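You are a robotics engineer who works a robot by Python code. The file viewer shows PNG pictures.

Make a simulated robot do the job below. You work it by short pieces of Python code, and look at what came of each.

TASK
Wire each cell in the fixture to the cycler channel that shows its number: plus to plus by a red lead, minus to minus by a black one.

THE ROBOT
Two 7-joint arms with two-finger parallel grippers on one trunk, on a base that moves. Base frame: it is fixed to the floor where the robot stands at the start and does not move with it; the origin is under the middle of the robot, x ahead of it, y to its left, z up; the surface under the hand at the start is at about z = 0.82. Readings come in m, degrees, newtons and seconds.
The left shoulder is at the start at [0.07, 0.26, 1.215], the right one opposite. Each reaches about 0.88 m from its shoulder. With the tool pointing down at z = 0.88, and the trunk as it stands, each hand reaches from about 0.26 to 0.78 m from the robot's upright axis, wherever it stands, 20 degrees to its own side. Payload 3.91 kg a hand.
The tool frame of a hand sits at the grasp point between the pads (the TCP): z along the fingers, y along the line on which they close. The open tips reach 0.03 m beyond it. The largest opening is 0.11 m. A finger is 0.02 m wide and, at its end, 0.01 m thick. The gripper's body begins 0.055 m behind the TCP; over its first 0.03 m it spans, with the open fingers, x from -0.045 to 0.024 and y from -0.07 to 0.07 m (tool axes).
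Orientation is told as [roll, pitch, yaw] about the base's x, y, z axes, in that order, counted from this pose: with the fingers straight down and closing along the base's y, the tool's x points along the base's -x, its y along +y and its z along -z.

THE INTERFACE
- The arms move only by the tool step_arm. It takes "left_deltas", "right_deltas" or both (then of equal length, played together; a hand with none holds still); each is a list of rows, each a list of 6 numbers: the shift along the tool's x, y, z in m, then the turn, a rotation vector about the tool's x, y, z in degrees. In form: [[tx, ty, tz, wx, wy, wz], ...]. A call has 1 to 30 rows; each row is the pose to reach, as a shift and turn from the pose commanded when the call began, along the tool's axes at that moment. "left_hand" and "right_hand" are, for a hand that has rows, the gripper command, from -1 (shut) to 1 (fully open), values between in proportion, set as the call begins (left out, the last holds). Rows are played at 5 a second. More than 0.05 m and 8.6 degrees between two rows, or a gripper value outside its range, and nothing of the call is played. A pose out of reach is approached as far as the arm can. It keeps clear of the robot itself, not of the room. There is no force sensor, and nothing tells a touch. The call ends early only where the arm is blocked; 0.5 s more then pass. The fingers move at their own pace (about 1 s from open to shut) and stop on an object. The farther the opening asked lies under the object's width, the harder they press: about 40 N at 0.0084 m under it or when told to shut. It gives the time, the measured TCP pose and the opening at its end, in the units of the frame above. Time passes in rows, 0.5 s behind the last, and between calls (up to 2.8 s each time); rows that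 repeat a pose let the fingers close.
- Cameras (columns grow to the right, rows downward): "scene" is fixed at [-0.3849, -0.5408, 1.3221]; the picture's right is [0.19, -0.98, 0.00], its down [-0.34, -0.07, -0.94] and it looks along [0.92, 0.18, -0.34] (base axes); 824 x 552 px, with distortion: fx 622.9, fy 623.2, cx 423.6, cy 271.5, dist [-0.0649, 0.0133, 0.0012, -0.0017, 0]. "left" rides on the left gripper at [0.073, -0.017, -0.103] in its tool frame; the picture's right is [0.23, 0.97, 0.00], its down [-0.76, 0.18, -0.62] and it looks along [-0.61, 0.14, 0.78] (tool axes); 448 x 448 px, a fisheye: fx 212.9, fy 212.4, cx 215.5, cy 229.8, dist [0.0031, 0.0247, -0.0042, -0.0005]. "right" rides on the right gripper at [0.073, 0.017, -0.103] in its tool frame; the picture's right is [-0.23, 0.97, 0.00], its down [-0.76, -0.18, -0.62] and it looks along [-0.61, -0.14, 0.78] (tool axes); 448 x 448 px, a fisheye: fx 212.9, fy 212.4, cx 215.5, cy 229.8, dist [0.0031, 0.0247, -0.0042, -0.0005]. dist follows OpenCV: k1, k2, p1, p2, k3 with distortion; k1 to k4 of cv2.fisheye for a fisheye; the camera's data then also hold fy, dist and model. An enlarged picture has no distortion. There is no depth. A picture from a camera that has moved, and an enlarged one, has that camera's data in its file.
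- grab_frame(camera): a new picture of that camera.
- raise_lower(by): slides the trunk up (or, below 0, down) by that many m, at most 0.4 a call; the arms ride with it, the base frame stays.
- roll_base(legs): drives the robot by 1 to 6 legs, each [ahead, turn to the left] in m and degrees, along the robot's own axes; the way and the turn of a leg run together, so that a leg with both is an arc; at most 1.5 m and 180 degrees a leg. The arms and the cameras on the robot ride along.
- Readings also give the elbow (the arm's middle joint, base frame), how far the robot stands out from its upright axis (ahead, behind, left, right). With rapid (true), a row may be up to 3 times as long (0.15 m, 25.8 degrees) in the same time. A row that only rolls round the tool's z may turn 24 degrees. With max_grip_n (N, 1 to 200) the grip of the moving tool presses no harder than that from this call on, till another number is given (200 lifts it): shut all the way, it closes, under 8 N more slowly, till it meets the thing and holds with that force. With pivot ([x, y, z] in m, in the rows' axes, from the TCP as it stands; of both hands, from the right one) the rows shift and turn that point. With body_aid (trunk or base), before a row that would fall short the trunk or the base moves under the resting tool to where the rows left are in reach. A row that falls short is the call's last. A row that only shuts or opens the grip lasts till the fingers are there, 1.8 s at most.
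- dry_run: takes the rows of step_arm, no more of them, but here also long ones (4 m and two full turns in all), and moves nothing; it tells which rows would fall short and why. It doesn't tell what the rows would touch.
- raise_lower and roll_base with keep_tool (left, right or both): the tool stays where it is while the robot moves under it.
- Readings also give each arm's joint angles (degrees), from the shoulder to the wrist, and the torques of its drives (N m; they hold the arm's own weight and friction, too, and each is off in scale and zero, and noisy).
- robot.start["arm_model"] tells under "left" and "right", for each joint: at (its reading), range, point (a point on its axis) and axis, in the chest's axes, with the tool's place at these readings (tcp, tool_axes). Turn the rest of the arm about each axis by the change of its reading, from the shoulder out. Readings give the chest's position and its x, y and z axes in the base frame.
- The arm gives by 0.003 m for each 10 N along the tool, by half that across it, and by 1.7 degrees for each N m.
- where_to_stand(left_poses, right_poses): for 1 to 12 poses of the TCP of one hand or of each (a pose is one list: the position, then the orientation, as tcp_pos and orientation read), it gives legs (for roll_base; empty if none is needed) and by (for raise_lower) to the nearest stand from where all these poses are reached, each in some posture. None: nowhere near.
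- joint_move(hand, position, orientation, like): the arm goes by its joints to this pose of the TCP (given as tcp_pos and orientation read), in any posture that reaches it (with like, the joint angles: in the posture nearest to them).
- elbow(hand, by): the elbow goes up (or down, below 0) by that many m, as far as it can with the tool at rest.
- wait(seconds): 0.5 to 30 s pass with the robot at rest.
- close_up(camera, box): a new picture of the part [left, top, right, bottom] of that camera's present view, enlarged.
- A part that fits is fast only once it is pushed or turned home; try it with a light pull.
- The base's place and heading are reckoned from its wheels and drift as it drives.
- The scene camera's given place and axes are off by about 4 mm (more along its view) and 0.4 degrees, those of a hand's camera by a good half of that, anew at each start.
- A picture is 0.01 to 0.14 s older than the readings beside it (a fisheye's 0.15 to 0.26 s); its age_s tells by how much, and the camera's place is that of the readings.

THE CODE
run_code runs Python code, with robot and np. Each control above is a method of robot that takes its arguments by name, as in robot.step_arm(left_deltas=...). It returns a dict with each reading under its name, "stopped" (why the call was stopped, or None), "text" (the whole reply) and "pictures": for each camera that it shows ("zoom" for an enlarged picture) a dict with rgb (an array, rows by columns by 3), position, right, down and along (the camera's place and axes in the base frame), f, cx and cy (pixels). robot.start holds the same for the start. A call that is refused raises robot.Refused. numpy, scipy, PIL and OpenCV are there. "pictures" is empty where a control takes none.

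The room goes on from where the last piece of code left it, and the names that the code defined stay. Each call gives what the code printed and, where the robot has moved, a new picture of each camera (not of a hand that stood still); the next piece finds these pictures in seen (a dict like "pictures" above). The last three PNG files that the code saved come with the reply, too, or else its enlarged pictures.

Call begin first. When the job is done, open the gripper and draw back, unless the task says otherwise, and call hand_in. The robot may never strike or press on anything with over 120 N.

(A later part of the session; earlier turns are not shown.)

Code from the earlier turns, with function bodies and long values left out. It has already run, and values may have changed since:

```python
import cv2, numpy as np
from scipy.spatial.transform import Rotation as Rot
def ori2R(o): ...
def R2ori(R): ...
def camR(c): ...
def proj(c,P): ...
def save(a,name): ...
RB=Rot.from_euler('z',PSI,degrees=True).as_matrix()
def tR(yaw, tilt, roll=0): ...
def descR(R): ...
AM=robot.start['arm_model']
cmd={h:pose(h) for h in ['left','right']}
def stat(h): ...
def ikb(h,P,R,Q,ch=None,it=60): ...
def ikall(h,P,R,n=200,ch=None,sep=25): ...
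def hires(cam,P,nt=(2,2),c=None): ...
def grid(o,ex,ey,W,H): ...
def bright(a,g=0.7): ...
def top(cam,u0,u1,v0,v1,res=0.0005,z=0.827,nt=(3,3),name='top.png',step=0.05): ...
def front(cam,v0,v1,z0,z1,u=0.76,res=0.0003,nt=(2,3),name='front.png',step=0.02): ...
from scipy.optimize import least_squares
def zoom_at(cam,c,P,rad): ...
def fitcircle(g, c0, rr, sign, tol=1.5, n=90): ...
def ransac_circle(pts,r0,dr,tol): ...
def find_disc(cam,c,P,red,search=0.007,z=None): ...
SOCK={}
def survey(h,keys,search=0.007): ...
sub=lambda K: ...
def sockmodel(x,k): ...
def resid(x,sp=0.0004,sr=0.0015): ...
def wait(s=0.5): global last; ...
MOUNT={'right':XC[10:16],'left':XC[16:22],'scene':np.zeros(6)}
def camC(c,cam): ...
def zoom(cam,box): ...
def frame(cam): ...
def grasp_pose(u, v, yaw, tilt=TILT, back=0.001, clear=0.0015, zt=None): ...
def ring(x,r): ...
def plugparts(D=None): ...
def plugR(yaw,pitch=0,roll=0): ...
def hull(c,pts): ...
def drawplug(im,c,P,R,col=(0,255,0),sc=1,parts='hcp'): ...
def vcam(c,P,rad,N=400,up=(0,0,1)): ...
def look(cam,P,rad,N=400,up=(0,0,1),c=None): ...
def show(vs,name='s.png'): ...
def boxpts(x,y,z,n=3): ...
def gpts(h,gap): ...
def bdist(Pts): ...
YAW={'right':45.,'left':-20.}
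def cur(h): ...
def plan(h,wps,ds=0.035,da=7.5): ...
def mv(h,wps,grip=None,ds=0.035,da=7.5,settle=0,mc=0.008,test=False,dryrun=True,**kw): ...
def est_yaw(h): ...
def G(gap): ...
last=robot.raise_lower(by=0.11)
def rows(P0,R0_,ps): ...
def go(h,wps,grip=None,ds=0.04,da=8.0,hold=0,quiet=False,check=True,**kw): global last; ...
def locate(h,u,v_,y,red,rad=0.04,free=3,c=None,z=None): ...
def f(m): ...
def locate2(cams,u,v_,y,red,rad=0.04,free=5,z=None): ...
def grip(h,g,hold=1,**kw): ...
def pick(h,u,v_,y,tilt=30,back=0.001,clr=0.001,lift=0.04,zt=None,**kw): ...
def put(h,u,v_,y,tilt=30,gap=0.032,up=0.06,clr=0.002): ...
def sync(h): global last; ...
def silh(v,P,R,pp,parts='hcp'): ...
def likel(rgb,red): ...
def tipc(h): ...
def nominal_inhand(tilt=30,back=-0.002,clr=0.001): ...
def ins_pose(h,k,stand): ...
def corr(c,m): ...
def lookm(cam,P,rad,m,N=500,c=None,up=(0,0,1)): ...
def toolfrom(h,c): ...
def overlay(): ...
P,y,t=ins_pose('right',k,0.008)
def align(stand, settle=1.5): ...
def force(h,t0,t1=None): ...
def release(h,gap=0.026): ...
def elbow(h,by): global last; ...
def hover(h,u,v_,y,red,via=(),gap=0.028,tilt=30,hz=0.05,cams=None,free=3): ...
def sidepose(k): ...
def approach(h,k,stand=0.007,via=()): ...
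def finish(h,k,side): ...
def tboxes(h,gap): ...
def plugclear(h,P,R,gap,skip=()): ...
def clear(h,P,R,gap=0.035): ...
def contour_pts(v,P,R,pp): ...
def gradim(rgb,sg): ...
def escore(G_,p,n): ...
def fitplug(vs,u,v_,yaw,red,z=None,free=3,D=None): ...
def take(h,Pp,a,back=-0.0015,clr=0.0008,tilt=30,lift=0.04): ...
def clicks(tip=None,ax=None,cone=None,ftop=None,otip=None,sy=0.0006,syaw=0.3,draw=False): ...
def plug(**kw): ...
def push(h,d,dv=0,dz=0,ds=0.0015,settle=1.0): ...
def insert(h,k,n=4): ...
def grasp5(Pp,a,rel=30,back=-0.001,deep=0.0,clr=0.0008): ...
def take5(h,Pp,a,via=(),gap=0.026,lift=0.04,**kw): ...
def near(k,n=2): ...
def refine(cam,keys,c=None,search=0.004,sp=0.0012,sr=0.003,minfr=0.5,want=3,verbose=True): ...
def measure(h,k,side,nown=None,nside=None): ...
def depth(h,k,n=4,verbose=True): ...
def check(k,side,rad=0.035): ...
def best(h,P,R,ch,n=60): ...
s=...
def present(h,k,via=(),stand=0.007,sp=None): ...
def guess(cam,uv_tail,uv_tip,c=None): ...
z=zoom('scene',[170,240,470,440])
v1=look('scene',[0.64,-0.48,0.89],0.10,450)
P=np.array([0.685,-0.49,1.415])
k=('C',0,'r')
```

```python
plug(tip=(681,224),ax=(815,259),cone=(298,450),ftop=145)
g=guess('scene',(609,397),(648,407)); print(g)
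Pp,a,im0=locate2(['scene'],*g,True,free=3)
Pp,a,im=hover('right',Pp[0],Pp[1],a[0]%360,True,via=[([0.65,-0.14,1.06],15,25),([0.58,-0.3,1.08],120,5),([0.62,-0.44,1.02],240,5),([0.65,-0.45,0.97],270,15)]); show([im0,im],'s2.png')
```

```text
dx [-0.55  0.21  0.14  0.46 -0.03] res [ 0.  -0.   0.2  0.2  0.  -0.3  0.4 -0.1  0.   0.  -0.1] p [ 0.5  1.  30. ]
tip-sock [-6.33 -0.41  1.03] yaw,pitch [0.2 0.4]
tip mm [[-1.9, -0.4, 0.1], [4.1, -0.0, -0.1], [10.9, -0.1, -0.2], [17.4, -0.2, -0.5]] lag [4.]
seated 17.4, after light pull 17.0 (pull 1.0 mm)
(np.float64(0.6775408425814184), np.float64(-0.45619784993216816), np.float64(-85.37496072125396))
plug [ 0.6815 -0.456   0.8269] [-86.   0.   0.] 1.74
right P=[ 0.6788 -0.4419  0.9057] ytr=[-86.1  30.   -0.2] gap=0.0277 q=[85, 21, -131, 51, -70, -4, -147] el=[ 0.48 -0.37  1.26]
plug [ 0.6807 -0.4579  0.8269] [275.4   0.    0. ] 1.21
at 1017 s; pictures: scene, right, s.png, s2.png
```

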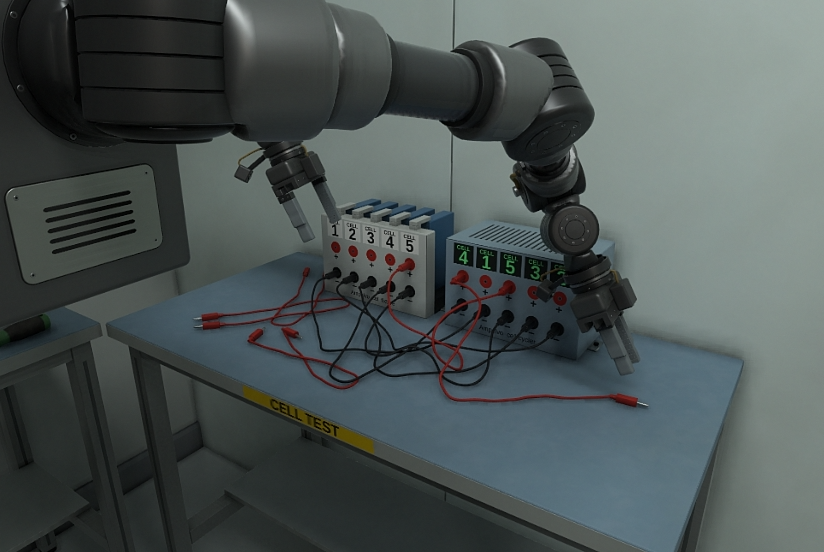

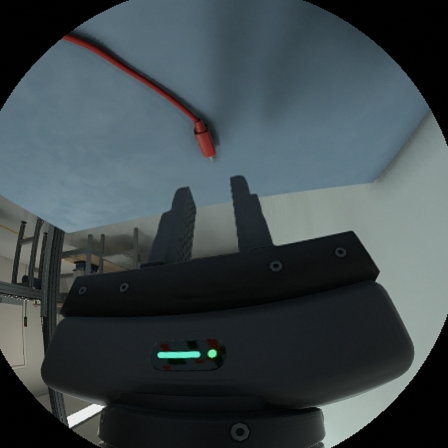

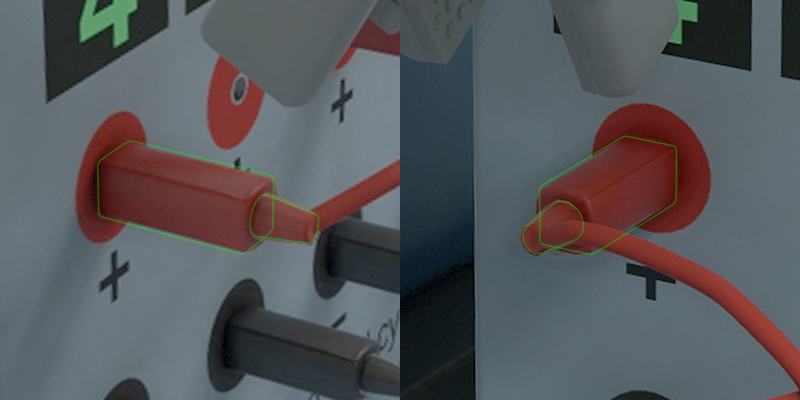

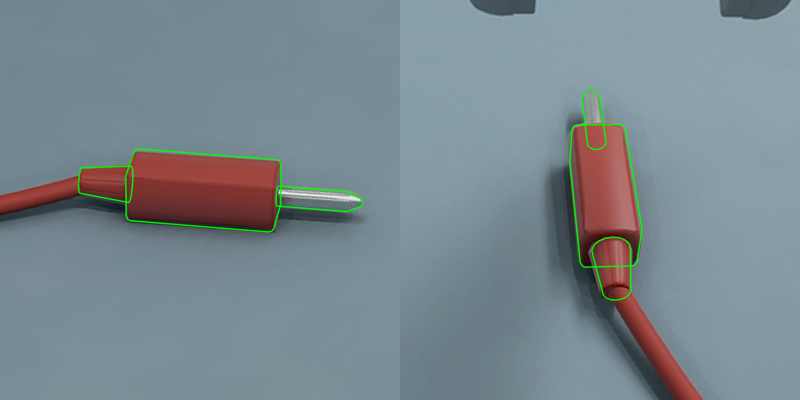

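```python
take('right',Pp,a,back=-0.001,clr=0.001)
mv('left',[([0.62,0.32,1.08],-65,20)])
mv('right',[([0.62,-0.43,1.02],255,10),([0.50,-0.26,1.18],175,5),([0.47,-0.10,1.20],110,15)],ds=0.02,settle=1.0)
z=zoom('scene',[280,180,620,420]); save(bright(z['rgb']),'s2.png')
```

```text
at [-0.0005 -0.0007  0.0006]
gap 0.0107
right P=[ 0.68   -0.4442  0.8944] ytr=[-84.6  30.   -0.3] gap=0.0107 q=[84, 21, -131, 51, -68, -4, -148] el=[ 0.48 -0.37  1.25]
at 1033 s; pictures: scene, right, left, s2.png
```

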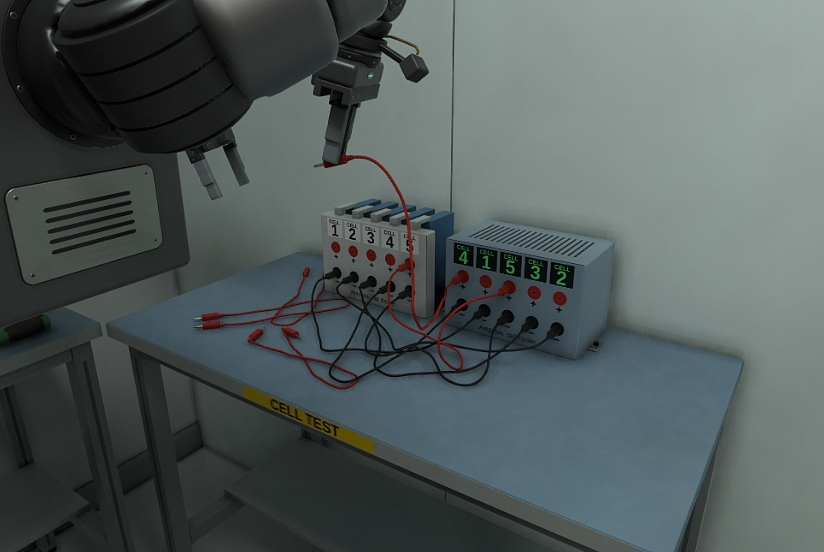

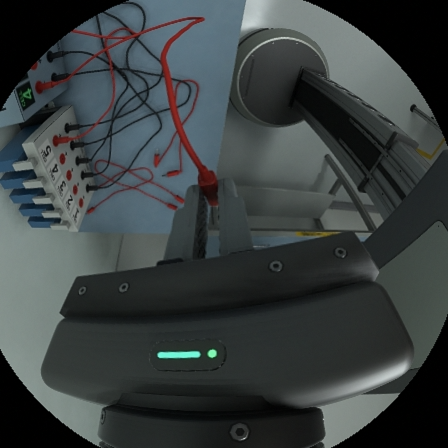

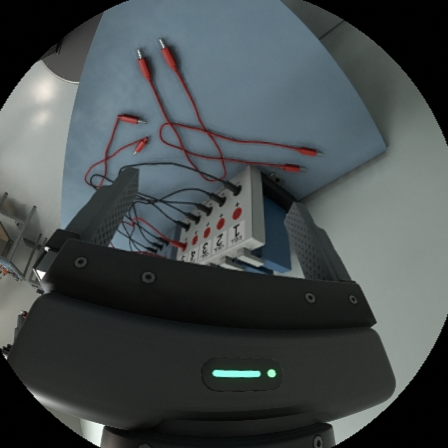

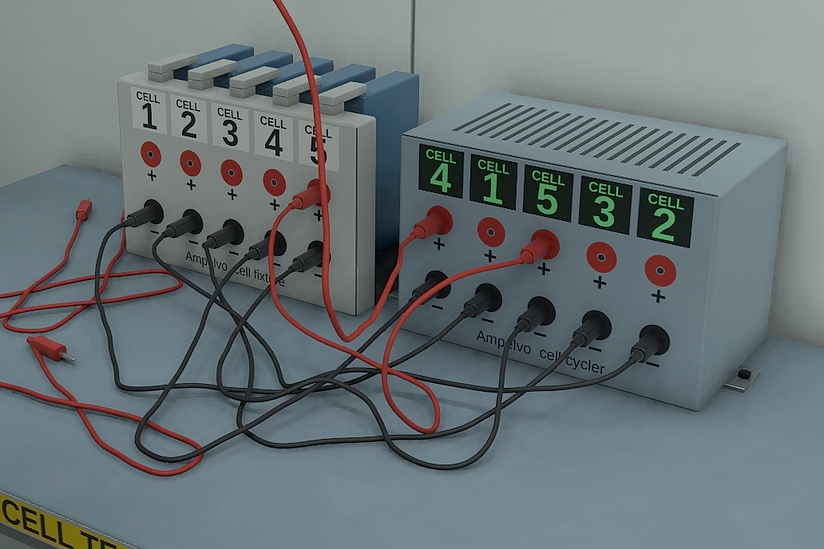

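```python
k=('F',3,'r'); present('right',k,via=[([0.53,0.02,1.14],55,25),([0.62,0.035,1.04],15,30)])
```

```text
right P=[0.7093 0.0363 0.9535] ytr=[ 0.2 29.8  0.1] gap=0.0107 q=[82, -8, -103, 56, -63, -27, 152] el=[ 0.49 -0.17  1.25]
right discs ['F2r', 'F1r', 'F0r'] corr [-0.1  0.4 -0.5 -0.3  0.6 -0.1] res 0.1
left discs ['F3r', 'F2r', 'F1r'] corr [-0.5  0.5  0.3 -1.5 -0.6 -0.5] res 0.2
tool-cmd [-0.3 -0.8  0.6] [ 0.15 29.96 -0.03] tip-sock [-7.3 -0.9  0.6]
at 1043 s; pictures: scene, right, left, s.png
```

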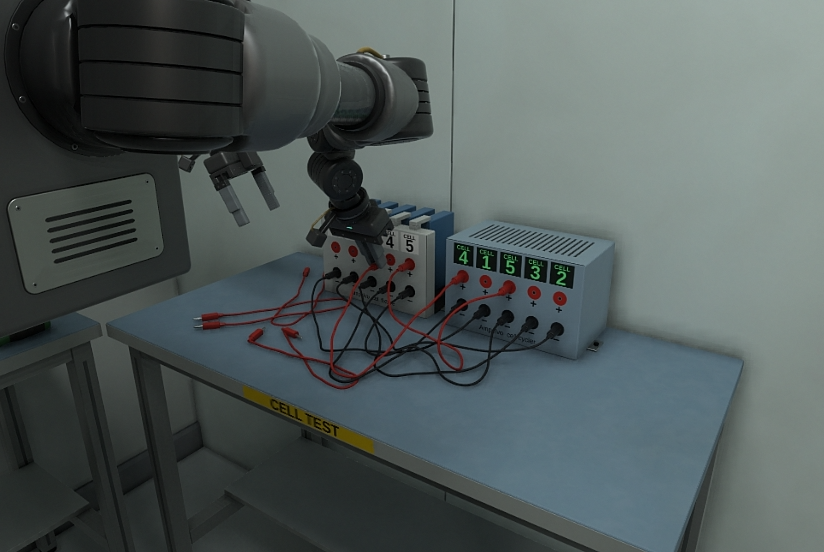

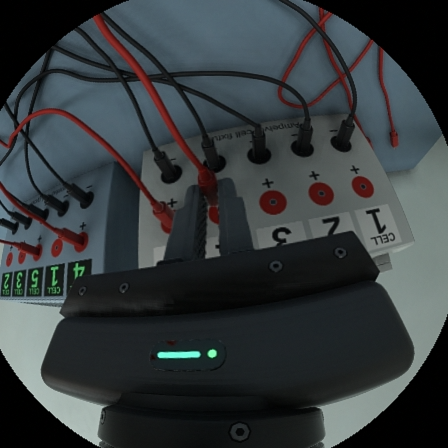

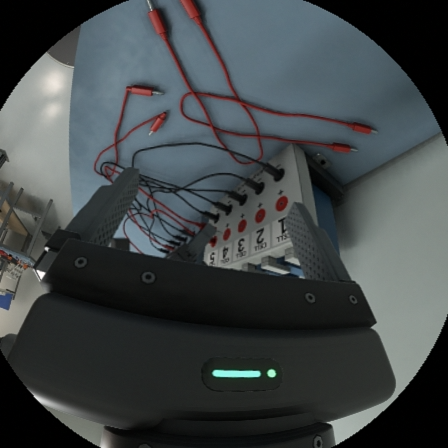

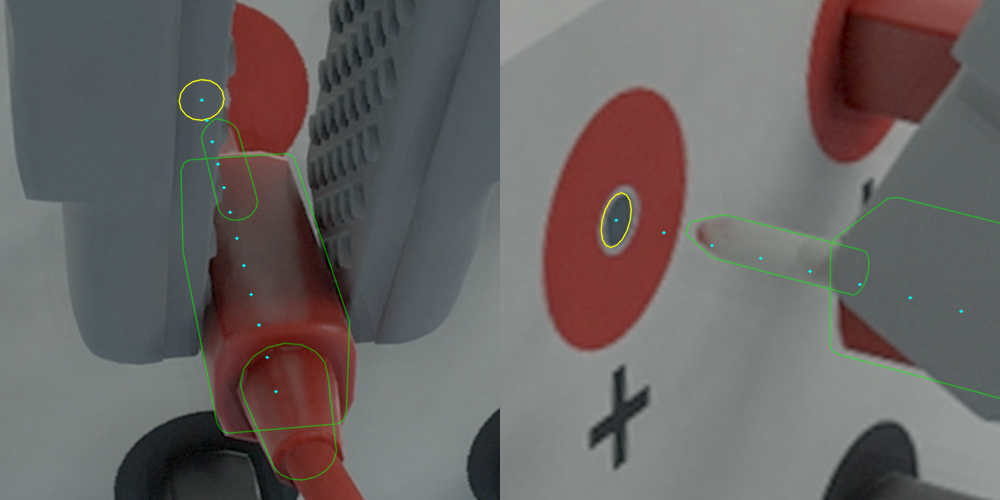

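```python
plug(tip=(694,231),ax=(820,264),cone=(311,458),ftop=153)
mv('right',[([0.62,-0.02,1.06],15,25),([0.60,-0.2,1.10],40,15)],grip=1)
mv('left',[([0.60,0.32,1.12],-30,10)],settle=1.0)
print(last['text'])
```

```text
dx [ 0.32 -0.44  0.27  0.01  0.06] res [ 0.1  0.   0.  -0.4  0.  -0.1 -0.7  0.1  0.1  0.   0.2] p [ 1.4  0.4 30.1]
tip-sock [-7.45 -1.26  0.21] yaw,pitch [ 0.2 -0. ]
tip mm [[-2.5, 0.2, -0.3], [5.7, -0.7, -0.7], [11.0, -0.7, -0.8], [16.9, -0.6, -0.9], [18.3, -0.7, -0.7], [18.4, -0.6, -0.9]] lag [2.8 3.4 5.1]
seated 18.4, after light pull 18.2 (pull 1.0 mm)
t: 1067.6
left_tcp_pos: [0.6745, 0.0686, 1.1191]
left_orientation: [0.2, -10.0, -52.4]
left_finger_gap: 0.1102
left_joint angles: [113.2, 44.2, -112.0, 103.4, -71.8, 9.8, 118.7]
left_joint torques: [19.57, -4.69, 8.34, -2.81, 0.33, 0.11, 0.22]
left_elbow: [0.5496, 0.3209, 1.4092]
right_tcp_pos: [0.4812, -0.4128, 1.1004]
right_orientation: [0.2, -15.1, 17.7]
right_finger_gap: 0.1098
right_joint angles: [105.3, 35.1, -103.1, 107.5, -69.5, 2.6, 123.6]
right_joint torques: [25.28, -1.61, 6.1, -1.35, 0.38, -0.26, -0.08]
right_elbow: [0.2359, -0.586, 1.3818]
trunk travel left (down, up): [-0.816, 0.124]
robot x, y, heading: [0.0436, -0.0186, -21.9]
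stands out: [0.605, 0.284, 0.582, 0.524]
chest position: [0.0453, -0.0171, 1.3044]
chest axes: [[0.9278, -0.373, -0.0002], [0.373, 0.9278, 0.0], [0.0001, -0.0001, 1.0]]
at 1068 s; pictures: scene, right, left, s.png
```

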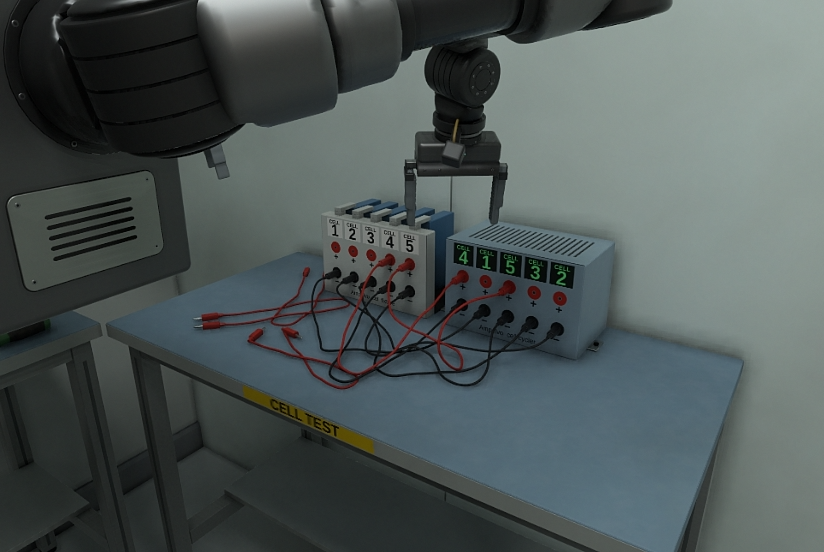

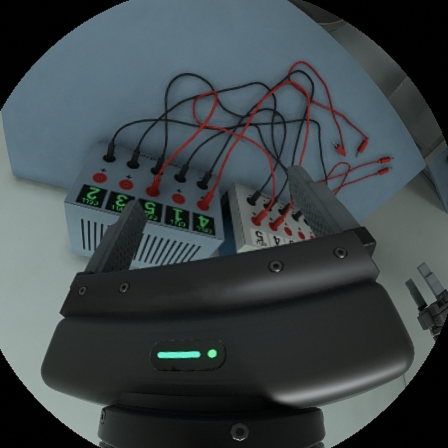

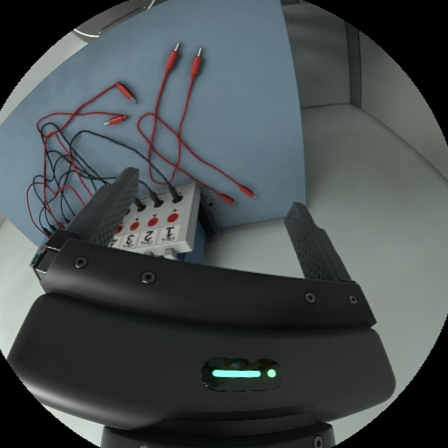

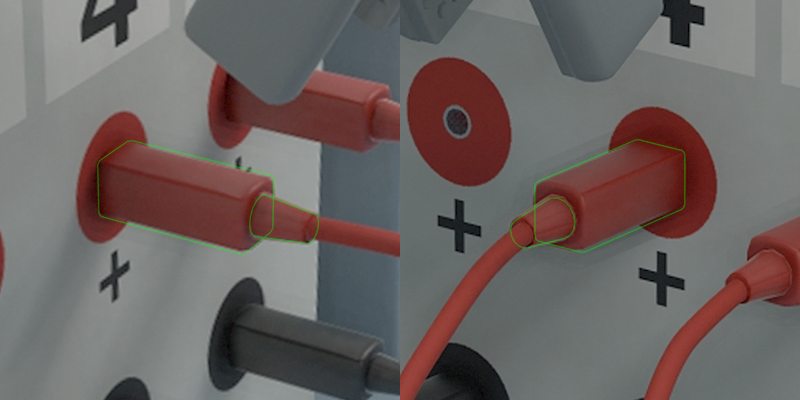

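```python
RB0=RB.copy(); TB=np.zeros(3)
def camB(c,scene=False):
    d=dict(c); R_,T_=(RB0,np.zeros(3)) if scene else (RB,TB)
    for k in ['right','down','along']: d[k]=R_.T@np.asarray(c[k],float)
    d['position']=R_.T@(np.asarray(c['position'],float)-T_); return d
def camC(c,cam):
    d=camB(c,cam=='scene'); R=camR(d); m=MOUNT[cam]
    d['position']=d['position']+R@m[:3]; R=R@Rot.from_rotvec(m[3:]).as_matrix()
    d['right'],d['down'],d['along']=R.T; return d
def pose(h,r=None):
    r=r or last
    return RB.T@(np.array(r[h+'_tcp_pos'])-TB), RB.T@ori2R(r[h+'_orientation'])
def chest(r=None):
    r=r or last
    return RB.T@(np.array(r['chest position'])-TB), RB.T@np.array(r['chest axes']).T
def sync(h):
    global last
    Pm,Rm=pose(h)
    last=robot.joint_move(hand=h,position=list(map(float,RB@Pm+TB)),orientation=list(map(float,R2ori(RB@Rm))),like=list(map(float,last[h+'_joint angles']))); cmd[h]=(Pm,Rm)
last=robot.roll_base(legs=[[0,-32]]); print(last['stopped'],last['robot x, y, heading']); wait(1.5)
for h in cmd: cmd[h]=pose(h); YAW[h]=descR(cmd[h][1])[0]; print(stat(h))
sync('left'); mv('left',[([0.64,0.02,1.02],-40,30)],settle=1.5)
c=frame('left'); ims=[]
for k in [('F',0,'r'),('F',2,'r'),('C',1,'r'),('C',4,'r')]:
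    vw=look('left',SOCK[k],0.04,250,c=c); im=bright(vw['rgb']); cv2.circle(im,tuple(proj(vw,SOCK[k]).astype(int).tolist()),3,(0,255,0),-1); ims.append(im)
show(ims)
```

```text
None [0.0482, -0.0183, -53.0]
left P=[ 0.6865 -0.0089  1.1192] ytr=[-60.9  10.1   0.3] gap=0.1102 q=[113, 44, -112, 103, -72, 10, 119] el=[0.6  0.26 1.41]
right P=[ 0.4198 -0.4544  1.1004] ytr=[ 9.  15.   0.2] gap=0.1098 q=[105, 35, -103, 108, -70, 2, 124] el=[ 0.15 -0.59  1.39]
at 1075 s; pictures: scene, right, left, s.png
```

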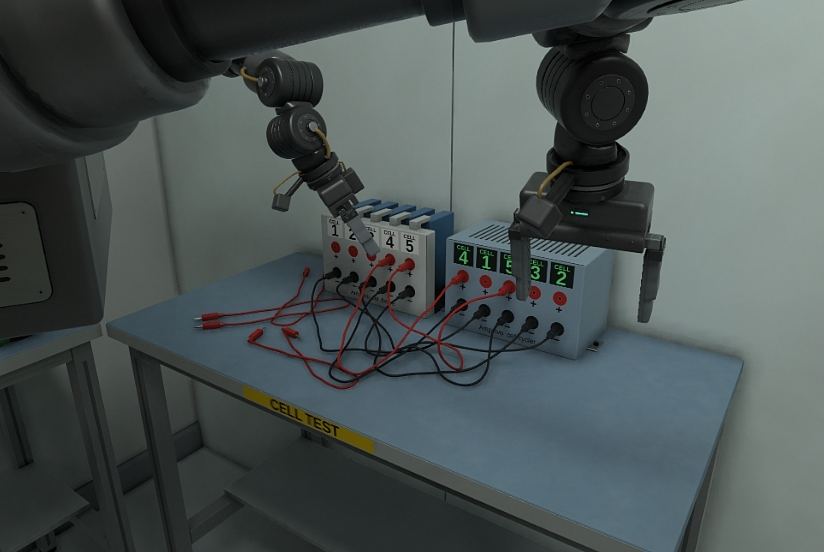

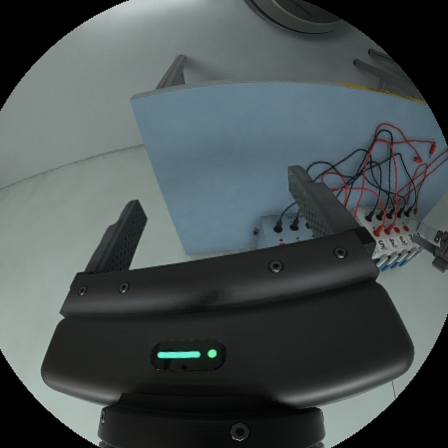

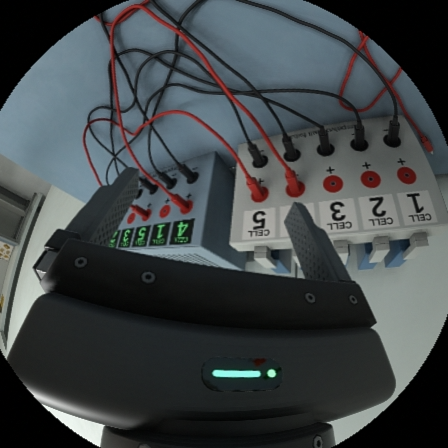

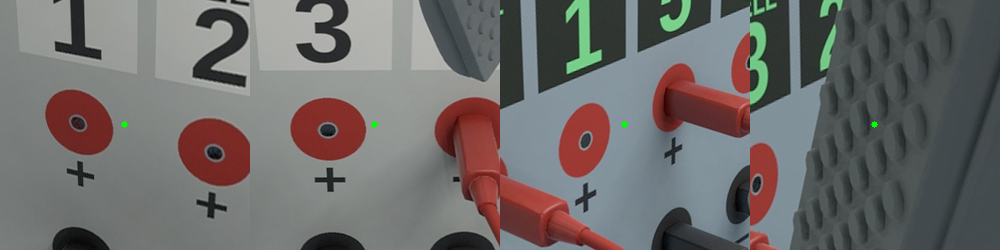

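```python
REL=[]
def relobs(h,keys,off,search=0.006):
    c=frame(h); o_=[]
    for k in keys:
        uv=proj(c,SOCK[k]+off)
        if np.linalg.norm(uv-[215,230])>195 or uv[1]>285: continue
        o=find_disc(h,c,SOCK[k]+off,k[2]=='r',search)
        if o and o['fr']>0.7: o_.append((k,o['d']))
    REL.append((c['position'],camR(c),o_)); print(h,len(o_))
KR=[('F',0,'r'),('F',1,'r'),('F',2,'r'),('C',1,'r'),('C',3,'r'),('C',4,'r')]; off=np.array([0,0.015,0])
relobs('left',KR,off)
mv('left',[([0.66,-0.14,1.0],-10,35)],settle=1.5); relobs('left',KR,off)
mv('left',[([0.66,0.16,1.0],-15,35)],settle=1.5); relobs('left',KR,off)
sync('right'); mv('right',[([0.62,-0.30,1.03],35,25)],settle=1.5); relobs('right',KR,off)
def f(x):
    Rz=Rot.from_euler('z',x[0]).as_matrix(); t=np.array([x[1],x[2],0]); V=x[3:].reshape(-1,6); o=[]
    for (p,R,ob),m in zip(REL,V):
        p2=Rz@(p+R@m[:3])+t; R2=Rz@R@Rot.from_rotvec(m[3:]).as_matrix()
        for k,d in ob: o+=list(np.cross(R2.T@(SOCK[k]-p2),d)/0.0001)
    return np.r_[o,(V/np.array([0.0007]*3+[0.002]*3)).ravel()]
s=least_squares(f,np.zeros(3+6*len(REL)),x_scale=0.001); x=s.x; print(np.degrees(x[0]),x[1:3],np.abs(s.fun).max()); print((x[3:].reshape(-1,6)*1000).round(1))
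Rz=Rot.from_euler('z',x[0]).as_matrix(); t=np.array([x[1],x[2],0])
RB=RB@Rz.T; TB=TB-RB@t
for h in cmd: cmd[h]=(Rz@cmd[h][0]+t,Rz@cmd[h][1]); print(stat(h),cmd[h][0])
refine('left',KR); refine('right',KR[::-1]); save(np.zeros((4,4,3),np.uint8),'x.png')
```

```text
left 3
DRY 5 left hand would fall short: row 3, 4, 5 (row 3: joint 5, 7 at its end (1 is at the shoulder); short by 0.011 m and 2.0 degrees; another posture of the arm reaches the last pose; with body_aid the robot looks for a place from which the rows are in reach)
Traceback (most recent call last):
  File "code131", line 13, in <module>
    mv('left',[([0.66,-0.14,1.0],-10,35)],settle=1.5); relobs('left',KR,off)
    ~~^^^^^^^^^^^^^^^^^^^^^^^^^^^^^^^^^^^^^^^^^^^^^^^
  File "code24", line 39, in mv
    if not t.startswith('every'): print('DRY',len(sub_),t); raise Stop()
                                                            ^^^^^^^^^^^^
Stop
at 1075 s; pictures: scene, 2248_zoom.png, 2249_zoom.png, 2250_zoom.png
```

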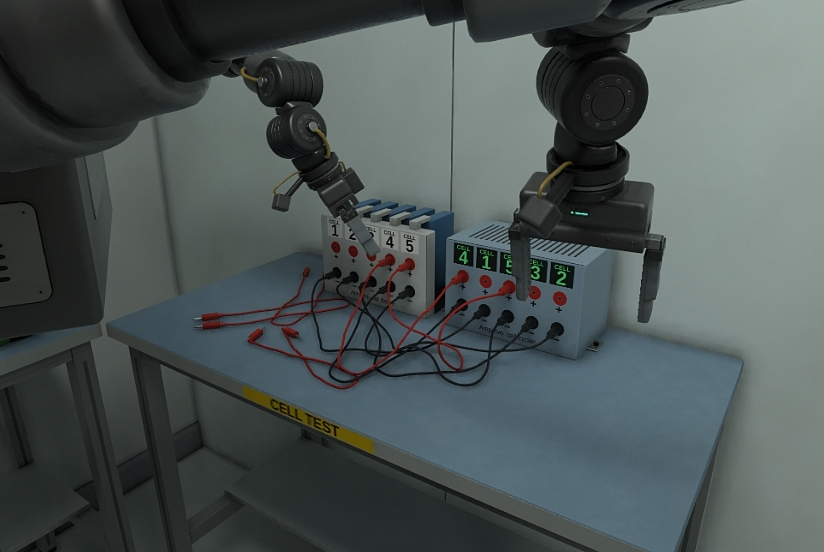

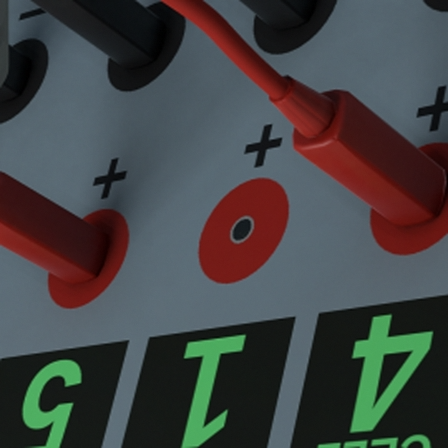

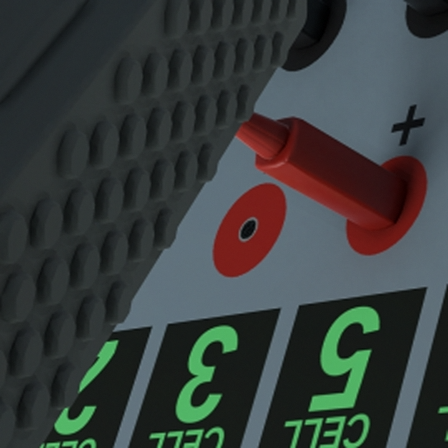

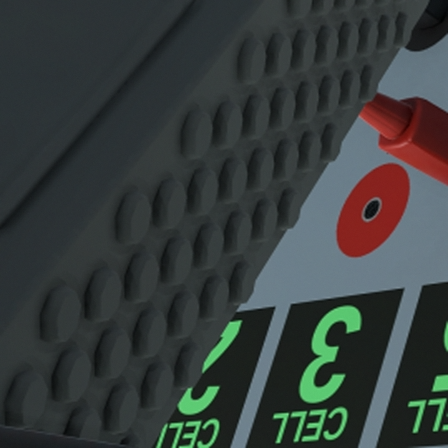

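```python
import inspect
mv('left',[([0.66,0.14,1.0],-20,35)],settle=1.5); relobs('left',KR,off)
mv('left',[([0.66,-0.10,1.0],-42,35)],settle=1.5); relobs('left',KR,off)
for r in REL: print([k for k,_ in r[2]])
```

```text
left 4
left 2
[('F', 1, 'r'), ('F', 2, 'r'), ('C', 1, 'r')]
[('F', 0, 'r'), ('F', 1, 'r'), ('F', 2, 'r'), ('C', 1, 'r')]
[('C', 1, 'r'), ('C', 3, 'r')]
at 1081 s; pictures: scene, left, 2267_zoom.png, 2268_zoom.png, 2269_zoom.png
```

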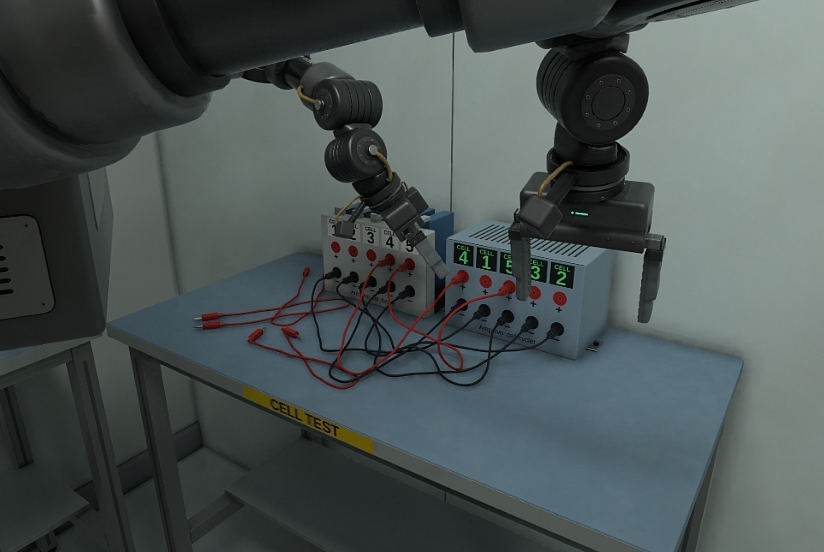

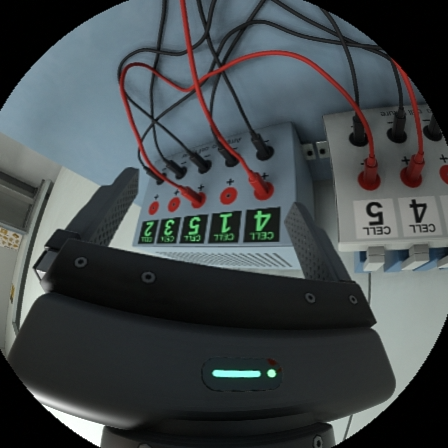

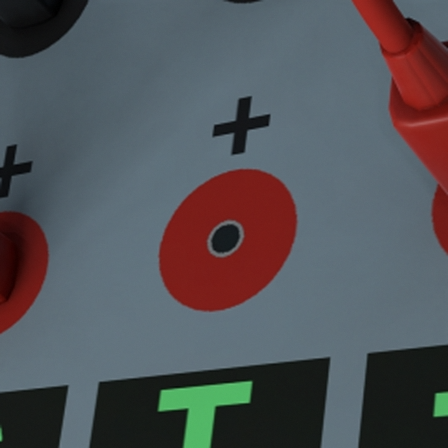

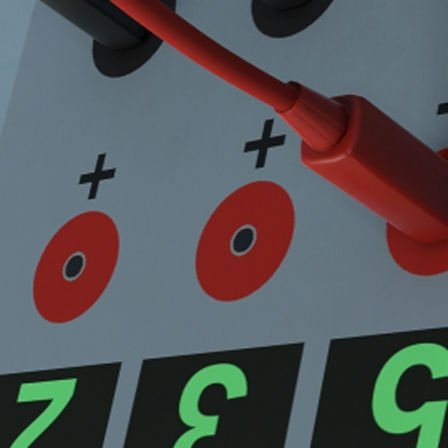

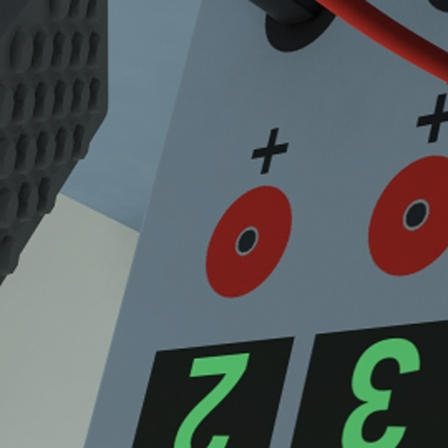

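```python
mv('left',[([0.62,0.12,1.04],-35,35)])
sync('right')
mv('right',[([0.64,-0.27,1.02],20,30)],settle=1.5); relobs('right',KR,off)
mv('right',[([0.64,-0.20,1.02],50,30)],settle=1.5); relobs('right',KR,off)
def relfit():
    n=len(REL)
    def f(x):
        Rz=Rot.from_rotvec([0,0,x[0]]).as_matrix(); t=np.r_[x[1:3],0]; r=[]
        for i,(p,R,o) in enumerate(REL):
            m=x[3+6*i:9+6*i]
            p2=Rz@(p+R@m[:3])+t; R2=Rz@R@Rot.from_rotvec(m[3:]).as_matrix()
            for k,d in o: r+=list(np.cross(R2.T@(SOCK[k]-p2),d)/1e-4)
            r+=list(m[:3]/0.0007)+list(m[3:]/0.002)
        return np.array(r)
    s=least_squares(f,np.zeros(3+6*n),x_scale=0.001)
    C=np.linalg.inv(s.jac.T@s.jac)
    print(np.degrees(s.x[0]),s.x[1:3],np.sqrt(np.diag(C))[:3],np.abs(s.fun).max()); print((s.x[3:].reshape(-1,6)*1000).round(1))
    return s.x[:3]
xr=relfit()
```

```text
right 3
right 3
-1.1450086260674017 [0.     0.0012] [0.0012 0.0004 0.0009] 1.0905610184123185
[[-0.6  0.6 -0.3 -1.7 -1.1 -0.8]
 [ 0.8  0.6  0.2 -1.3  1.5  0.5]
 [ 0.1 -0.2 -0.4  0.  -0.4 -0.7]
 [ 0.   0.4 -0.2 -0.5  0.2 -1.6]
 [-0.5  0.2 -0.3 -0.2 -1.6 -0.5]]
at 1090 s; pictures: scene, right, left, 2291_zoom.png, 2292_zoom.png, 2293_zoom.png
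```

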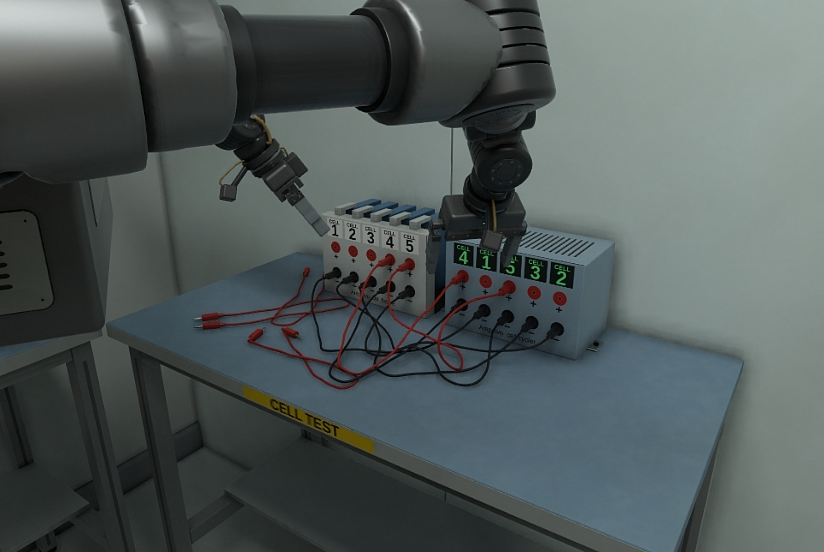

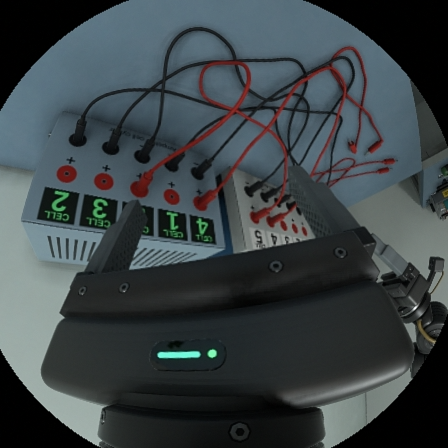

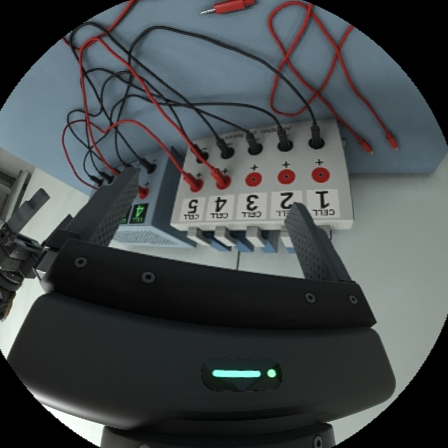

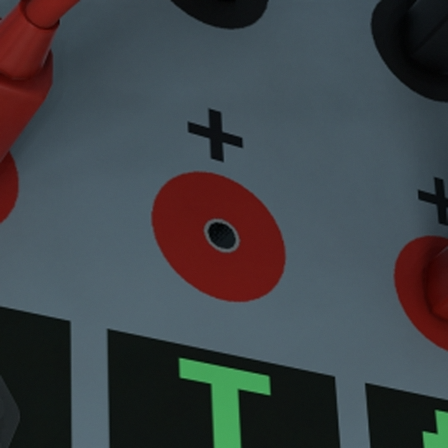

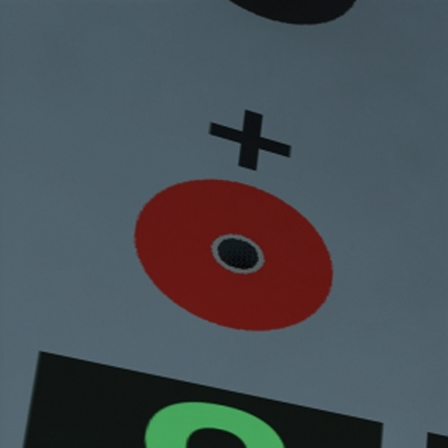

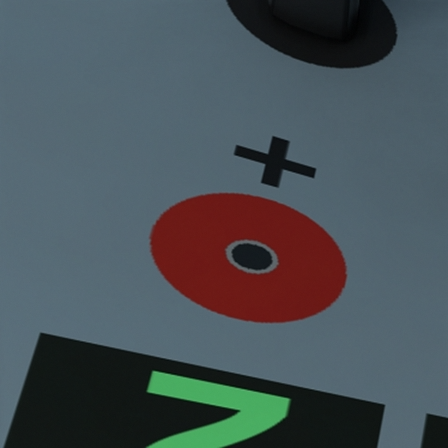

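```python
Rz=Rot.from_rotvec([0,0,xr[0]]).as_matrix(); t=np.r_[xr[1:3],0]
RB=RB@Rz.T; TB=TB-RB@t
for h in ('left','right'):
    cmd[h]=(Rz@cmd[h][0]+t,Rz@cmd[h][1]); YAW[h]+=np.degrees(xr[0])
print(refine('left',KR)); print(refine('right',KR[::-1]))
stat('left'); stat('right')
```

```text
left discs ['F0r', 'F1r', 'F2r'] corr [ 0.5 -0.6  0.4  0.8  0.8 -0.4] res 0.1
[ 0.0005 -0.0006  0.0004  0.0008  0.0008 -0.0004]
right discs ['C4r', 'C3r', 'C1r'] corr [-0.5  0.3 -0.3 -0.1 -1.8 -0.4] res 0.4
[-0.0005  0.0003 -0.0003 -0.0001 -0.0018 -0.0004]
at 1090 s; pictures: 2300_zoom.png, 2301_zoom.png, 2302_zoom.png
```

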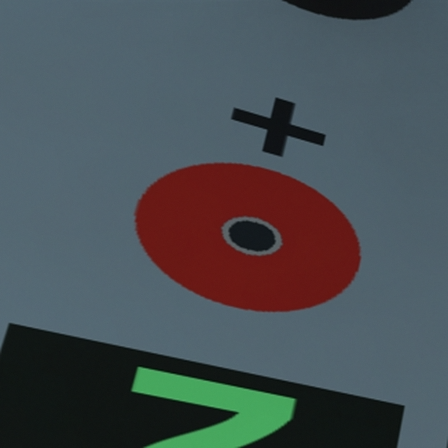

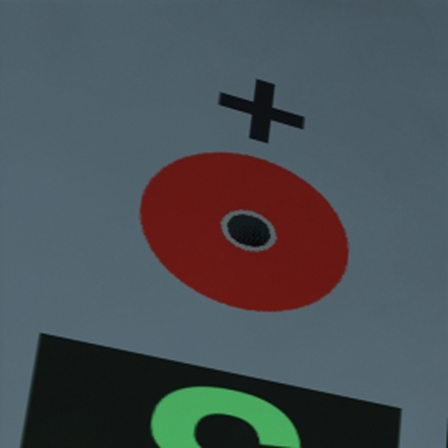

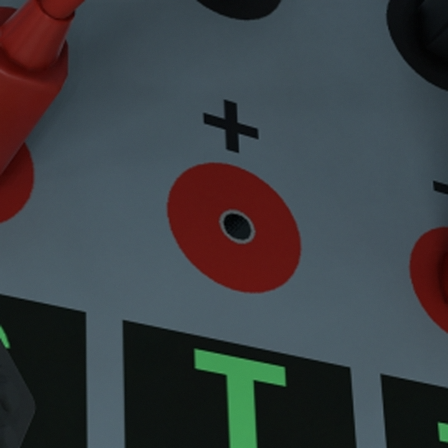

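```python
mv('right',[([0.58,-0.36,1.10],30,20)])
mv('left',[([0.56,0.12,1.03],-35,15)],settle=1.5); print(stat('left'))
top('left',0.42,0.86,-0.15,0.42,res=0.0006);
```

```text
left P=[0.5596 0.1216 1.0321] ytr=[-35.  15.   0.] gap=0.1102 q=[122, 61, -139, 144, -61, -21, 160] el=[0.57 0.36 1.39]
at 1095 s; pictures: scene, right, left, top.png
```

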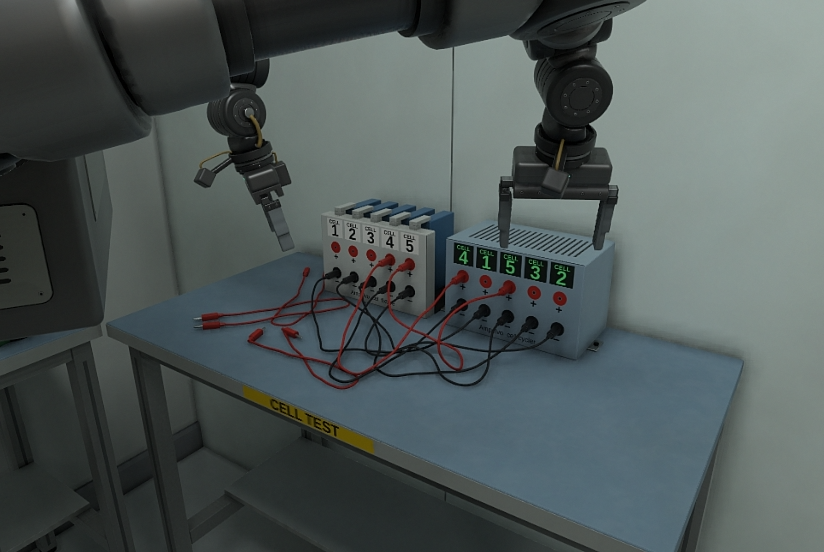

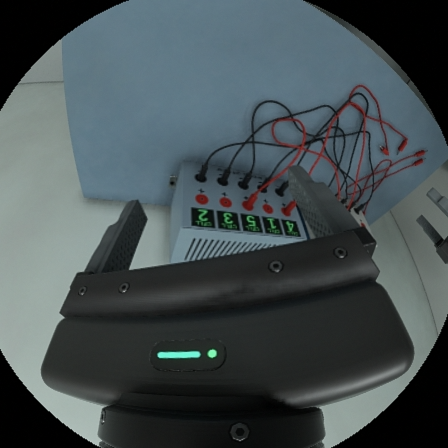

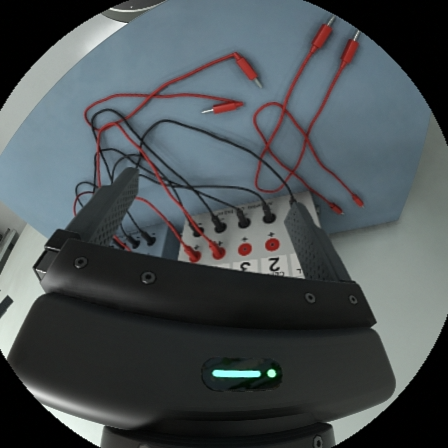

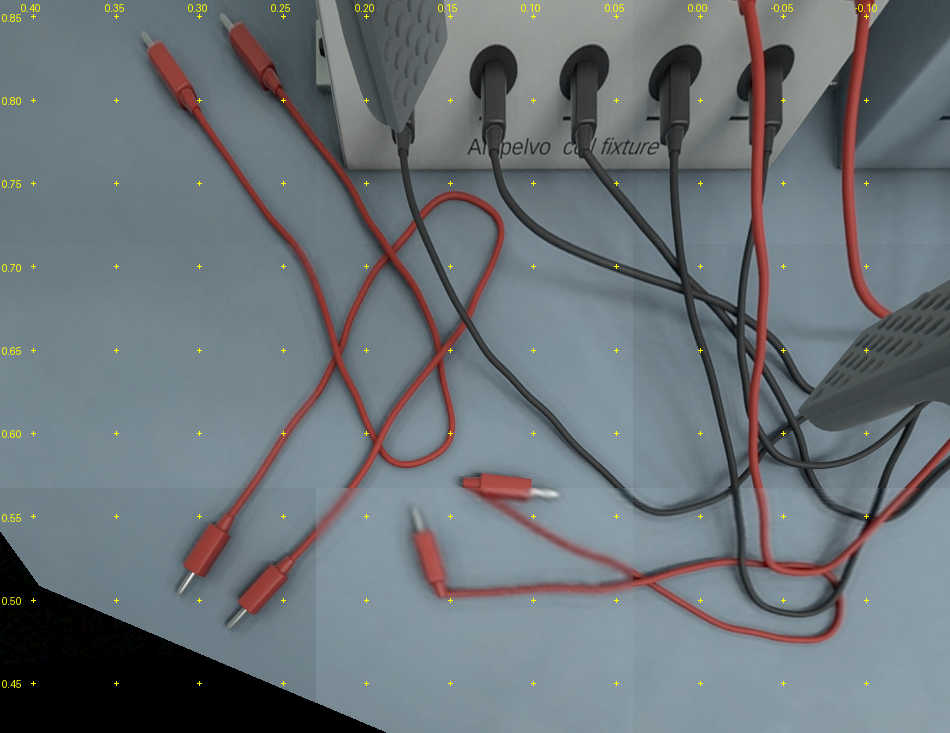

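```python
print(AM['left']['range'])
for k in KR:
    P=SOCK[k]+[-0.05,0,0.02]
    print(k)
    for q,el,mg in ikall('left',P,tR(0,30))[:6]: print('   ',q.round(0),el.round(2),round(mg,1))
a1=look('left',[0.545,0.14,0.83],0.06,N=500); a2=look('scene',[0.545,0.14,0.83],0.06,N=500)
show([bright(a1['rgb']),bright(a2['rgb'])])
```

```text
[[-66.0, 170.0], [-23.0, 147.0], [-147.0, 147.0], [2.0, 144.0], [-84.0, 84.0], [-115.0, 115.0], [-172.0, 172.0]]
('F', 0, 'r')
    [ 10.   7.  28. 117.   1. -99.   2.] [0.36 0.19 0.94] 15.9
    [  16.    0.   42.  116.  -27. -100.   13.] [0.36 0.14 0.94] 15.4
    [   7.   18.   13.  116.   33. -100.  -11.] [0.37 0.25 0.95] 15.1
    [ 64.  71. -83. 114. -66. -43. 157.] [0.55 0.41 1.24] 14.7
    [  92.   -8.  120.  115.   50.  -39. -158.] [ 0.56 -0.03  1.3 ] 14.3
    [  26.   -6.   59.  115.  -58. -102.   25.] [0.39 0.08 0.97] 13.0
('F', 1, 'r')
    [ 10.  12.  16. 116.   4. -99.  12.] [0.37 0.21 0.94] 15.7
    [  13.    4.   29.  116.  -22. -100.   23.] [0.36 0.16 0.94] 15.3
    [  19.   -2.   42.  114.  -48. -101.   33.] [0.37 0.11 0.95] 13.7
    [  10.   28.   -8.  114.   51. -102.   -7.] [0.41 0.28 0.98] 13.5
    [  93.  -15.  123.  115.   44.  -36. -148.] [ 0.53 -0.07  1.31] 8.4
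    [ 60.  63. -73. 112. -78. -45. 164.] [0.57 0.37 1.21] 6.4
('F', 2, 'r')
    [  12.   15.    6.  114.    3. -100.   23.] [0.39 0.22 0.95] 15.1
    [  15.    4.   24.  113.  -34. -101.   39.] [0.37 0.15 0.95] 14.2
    [  13.   24.  -10.  113.   34. -101.   10.] [0.42 0.26 0.97] 14.2
    [  22.   -3.   38.  112.  -62. -103.   50.] [0.38 0.1  0.96] 11.6
    [  22.   37.  -36.  110.   74. -105.   -6.] [0.48 0.29 1.02] 9.5
    [  95.  -21.  126.  113.   38.  -33. -140.] [ 0.5  -0.1   1.31] 2.3
('C', 1, 'r')
    [ 37.   9. -31.  85.  -3. -98.  59.] [0.48 0.09 1.02] 17.3
    [ 38.  10. -39.  84.  23. -98.  42.] [0.48 0.09 1.02] 17.1
    [ 37.   7. -22.  84. -31. -98.  79.] [0.48 0.08 1.02] 17.0
    [ 44.   8. -51.  77.  67. -99.   8.] [0.5  0.07 1.04] 15.6
    [  97.    7. -135.   80.  -56.  -14. -163.] [0.58 0.01 1.33] 8.8
    [  42.    2.  -11.   74.  -76. -100.  115.] [0.49 0.05 1.04] 7.5
('C', 3, 'r')
    [ 57.   1. -37.  54. -59. -83. 119.] [0.52 0.   1.12] 23.9
    [ 48.   0. -35.  64. -21. -91.  81.] [0.49 0.02 1.07] 23.4
    [ 47.  -0. -39.  65.   7. -91.  57.] [0.48 0.01 1.06] 22.5
    [ 47.  -4. -42.  60.  40. -89.  28.] [ 0.47 -0.01  1.07] 18.6
    [ 49. -12. -34.  51.  64. -80.   1.] [ 0.44 -0.05  1.08] 10.8
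    [ 77.   1. -87.  46. -73. -40. 161.] [ 0.55 -0.03  1.22] 10.6
('C', 4, 'r')
    [ 59.  -4. -41.  44. -38. -80. 101.] [ 0.5  -0.03  1.13] 18.5
    [ 54.  -5. -39.  50. -13. -85.  77.] [ 0.49 -0.03  1.1 ] 17.7
    [ 70.  -6. -59.  31. -58. -62. 129.] [ 0.51 -0.06  1.19] 16.9
    [ 52.  -8. -40.  50.  14. -85.  52.] [ 0.47 -0.04  1.09] 15.2
    [ 77. -11. -84.  22. -64. -38. 145.] [ 0.5  -0.09  1.22] 12.4
    [  81.  -15. -110.   20.  -65.  -15.  160.] [ 0.48 -0.11  1.24] 8.3
at 1095 s; pictures: s.png
```

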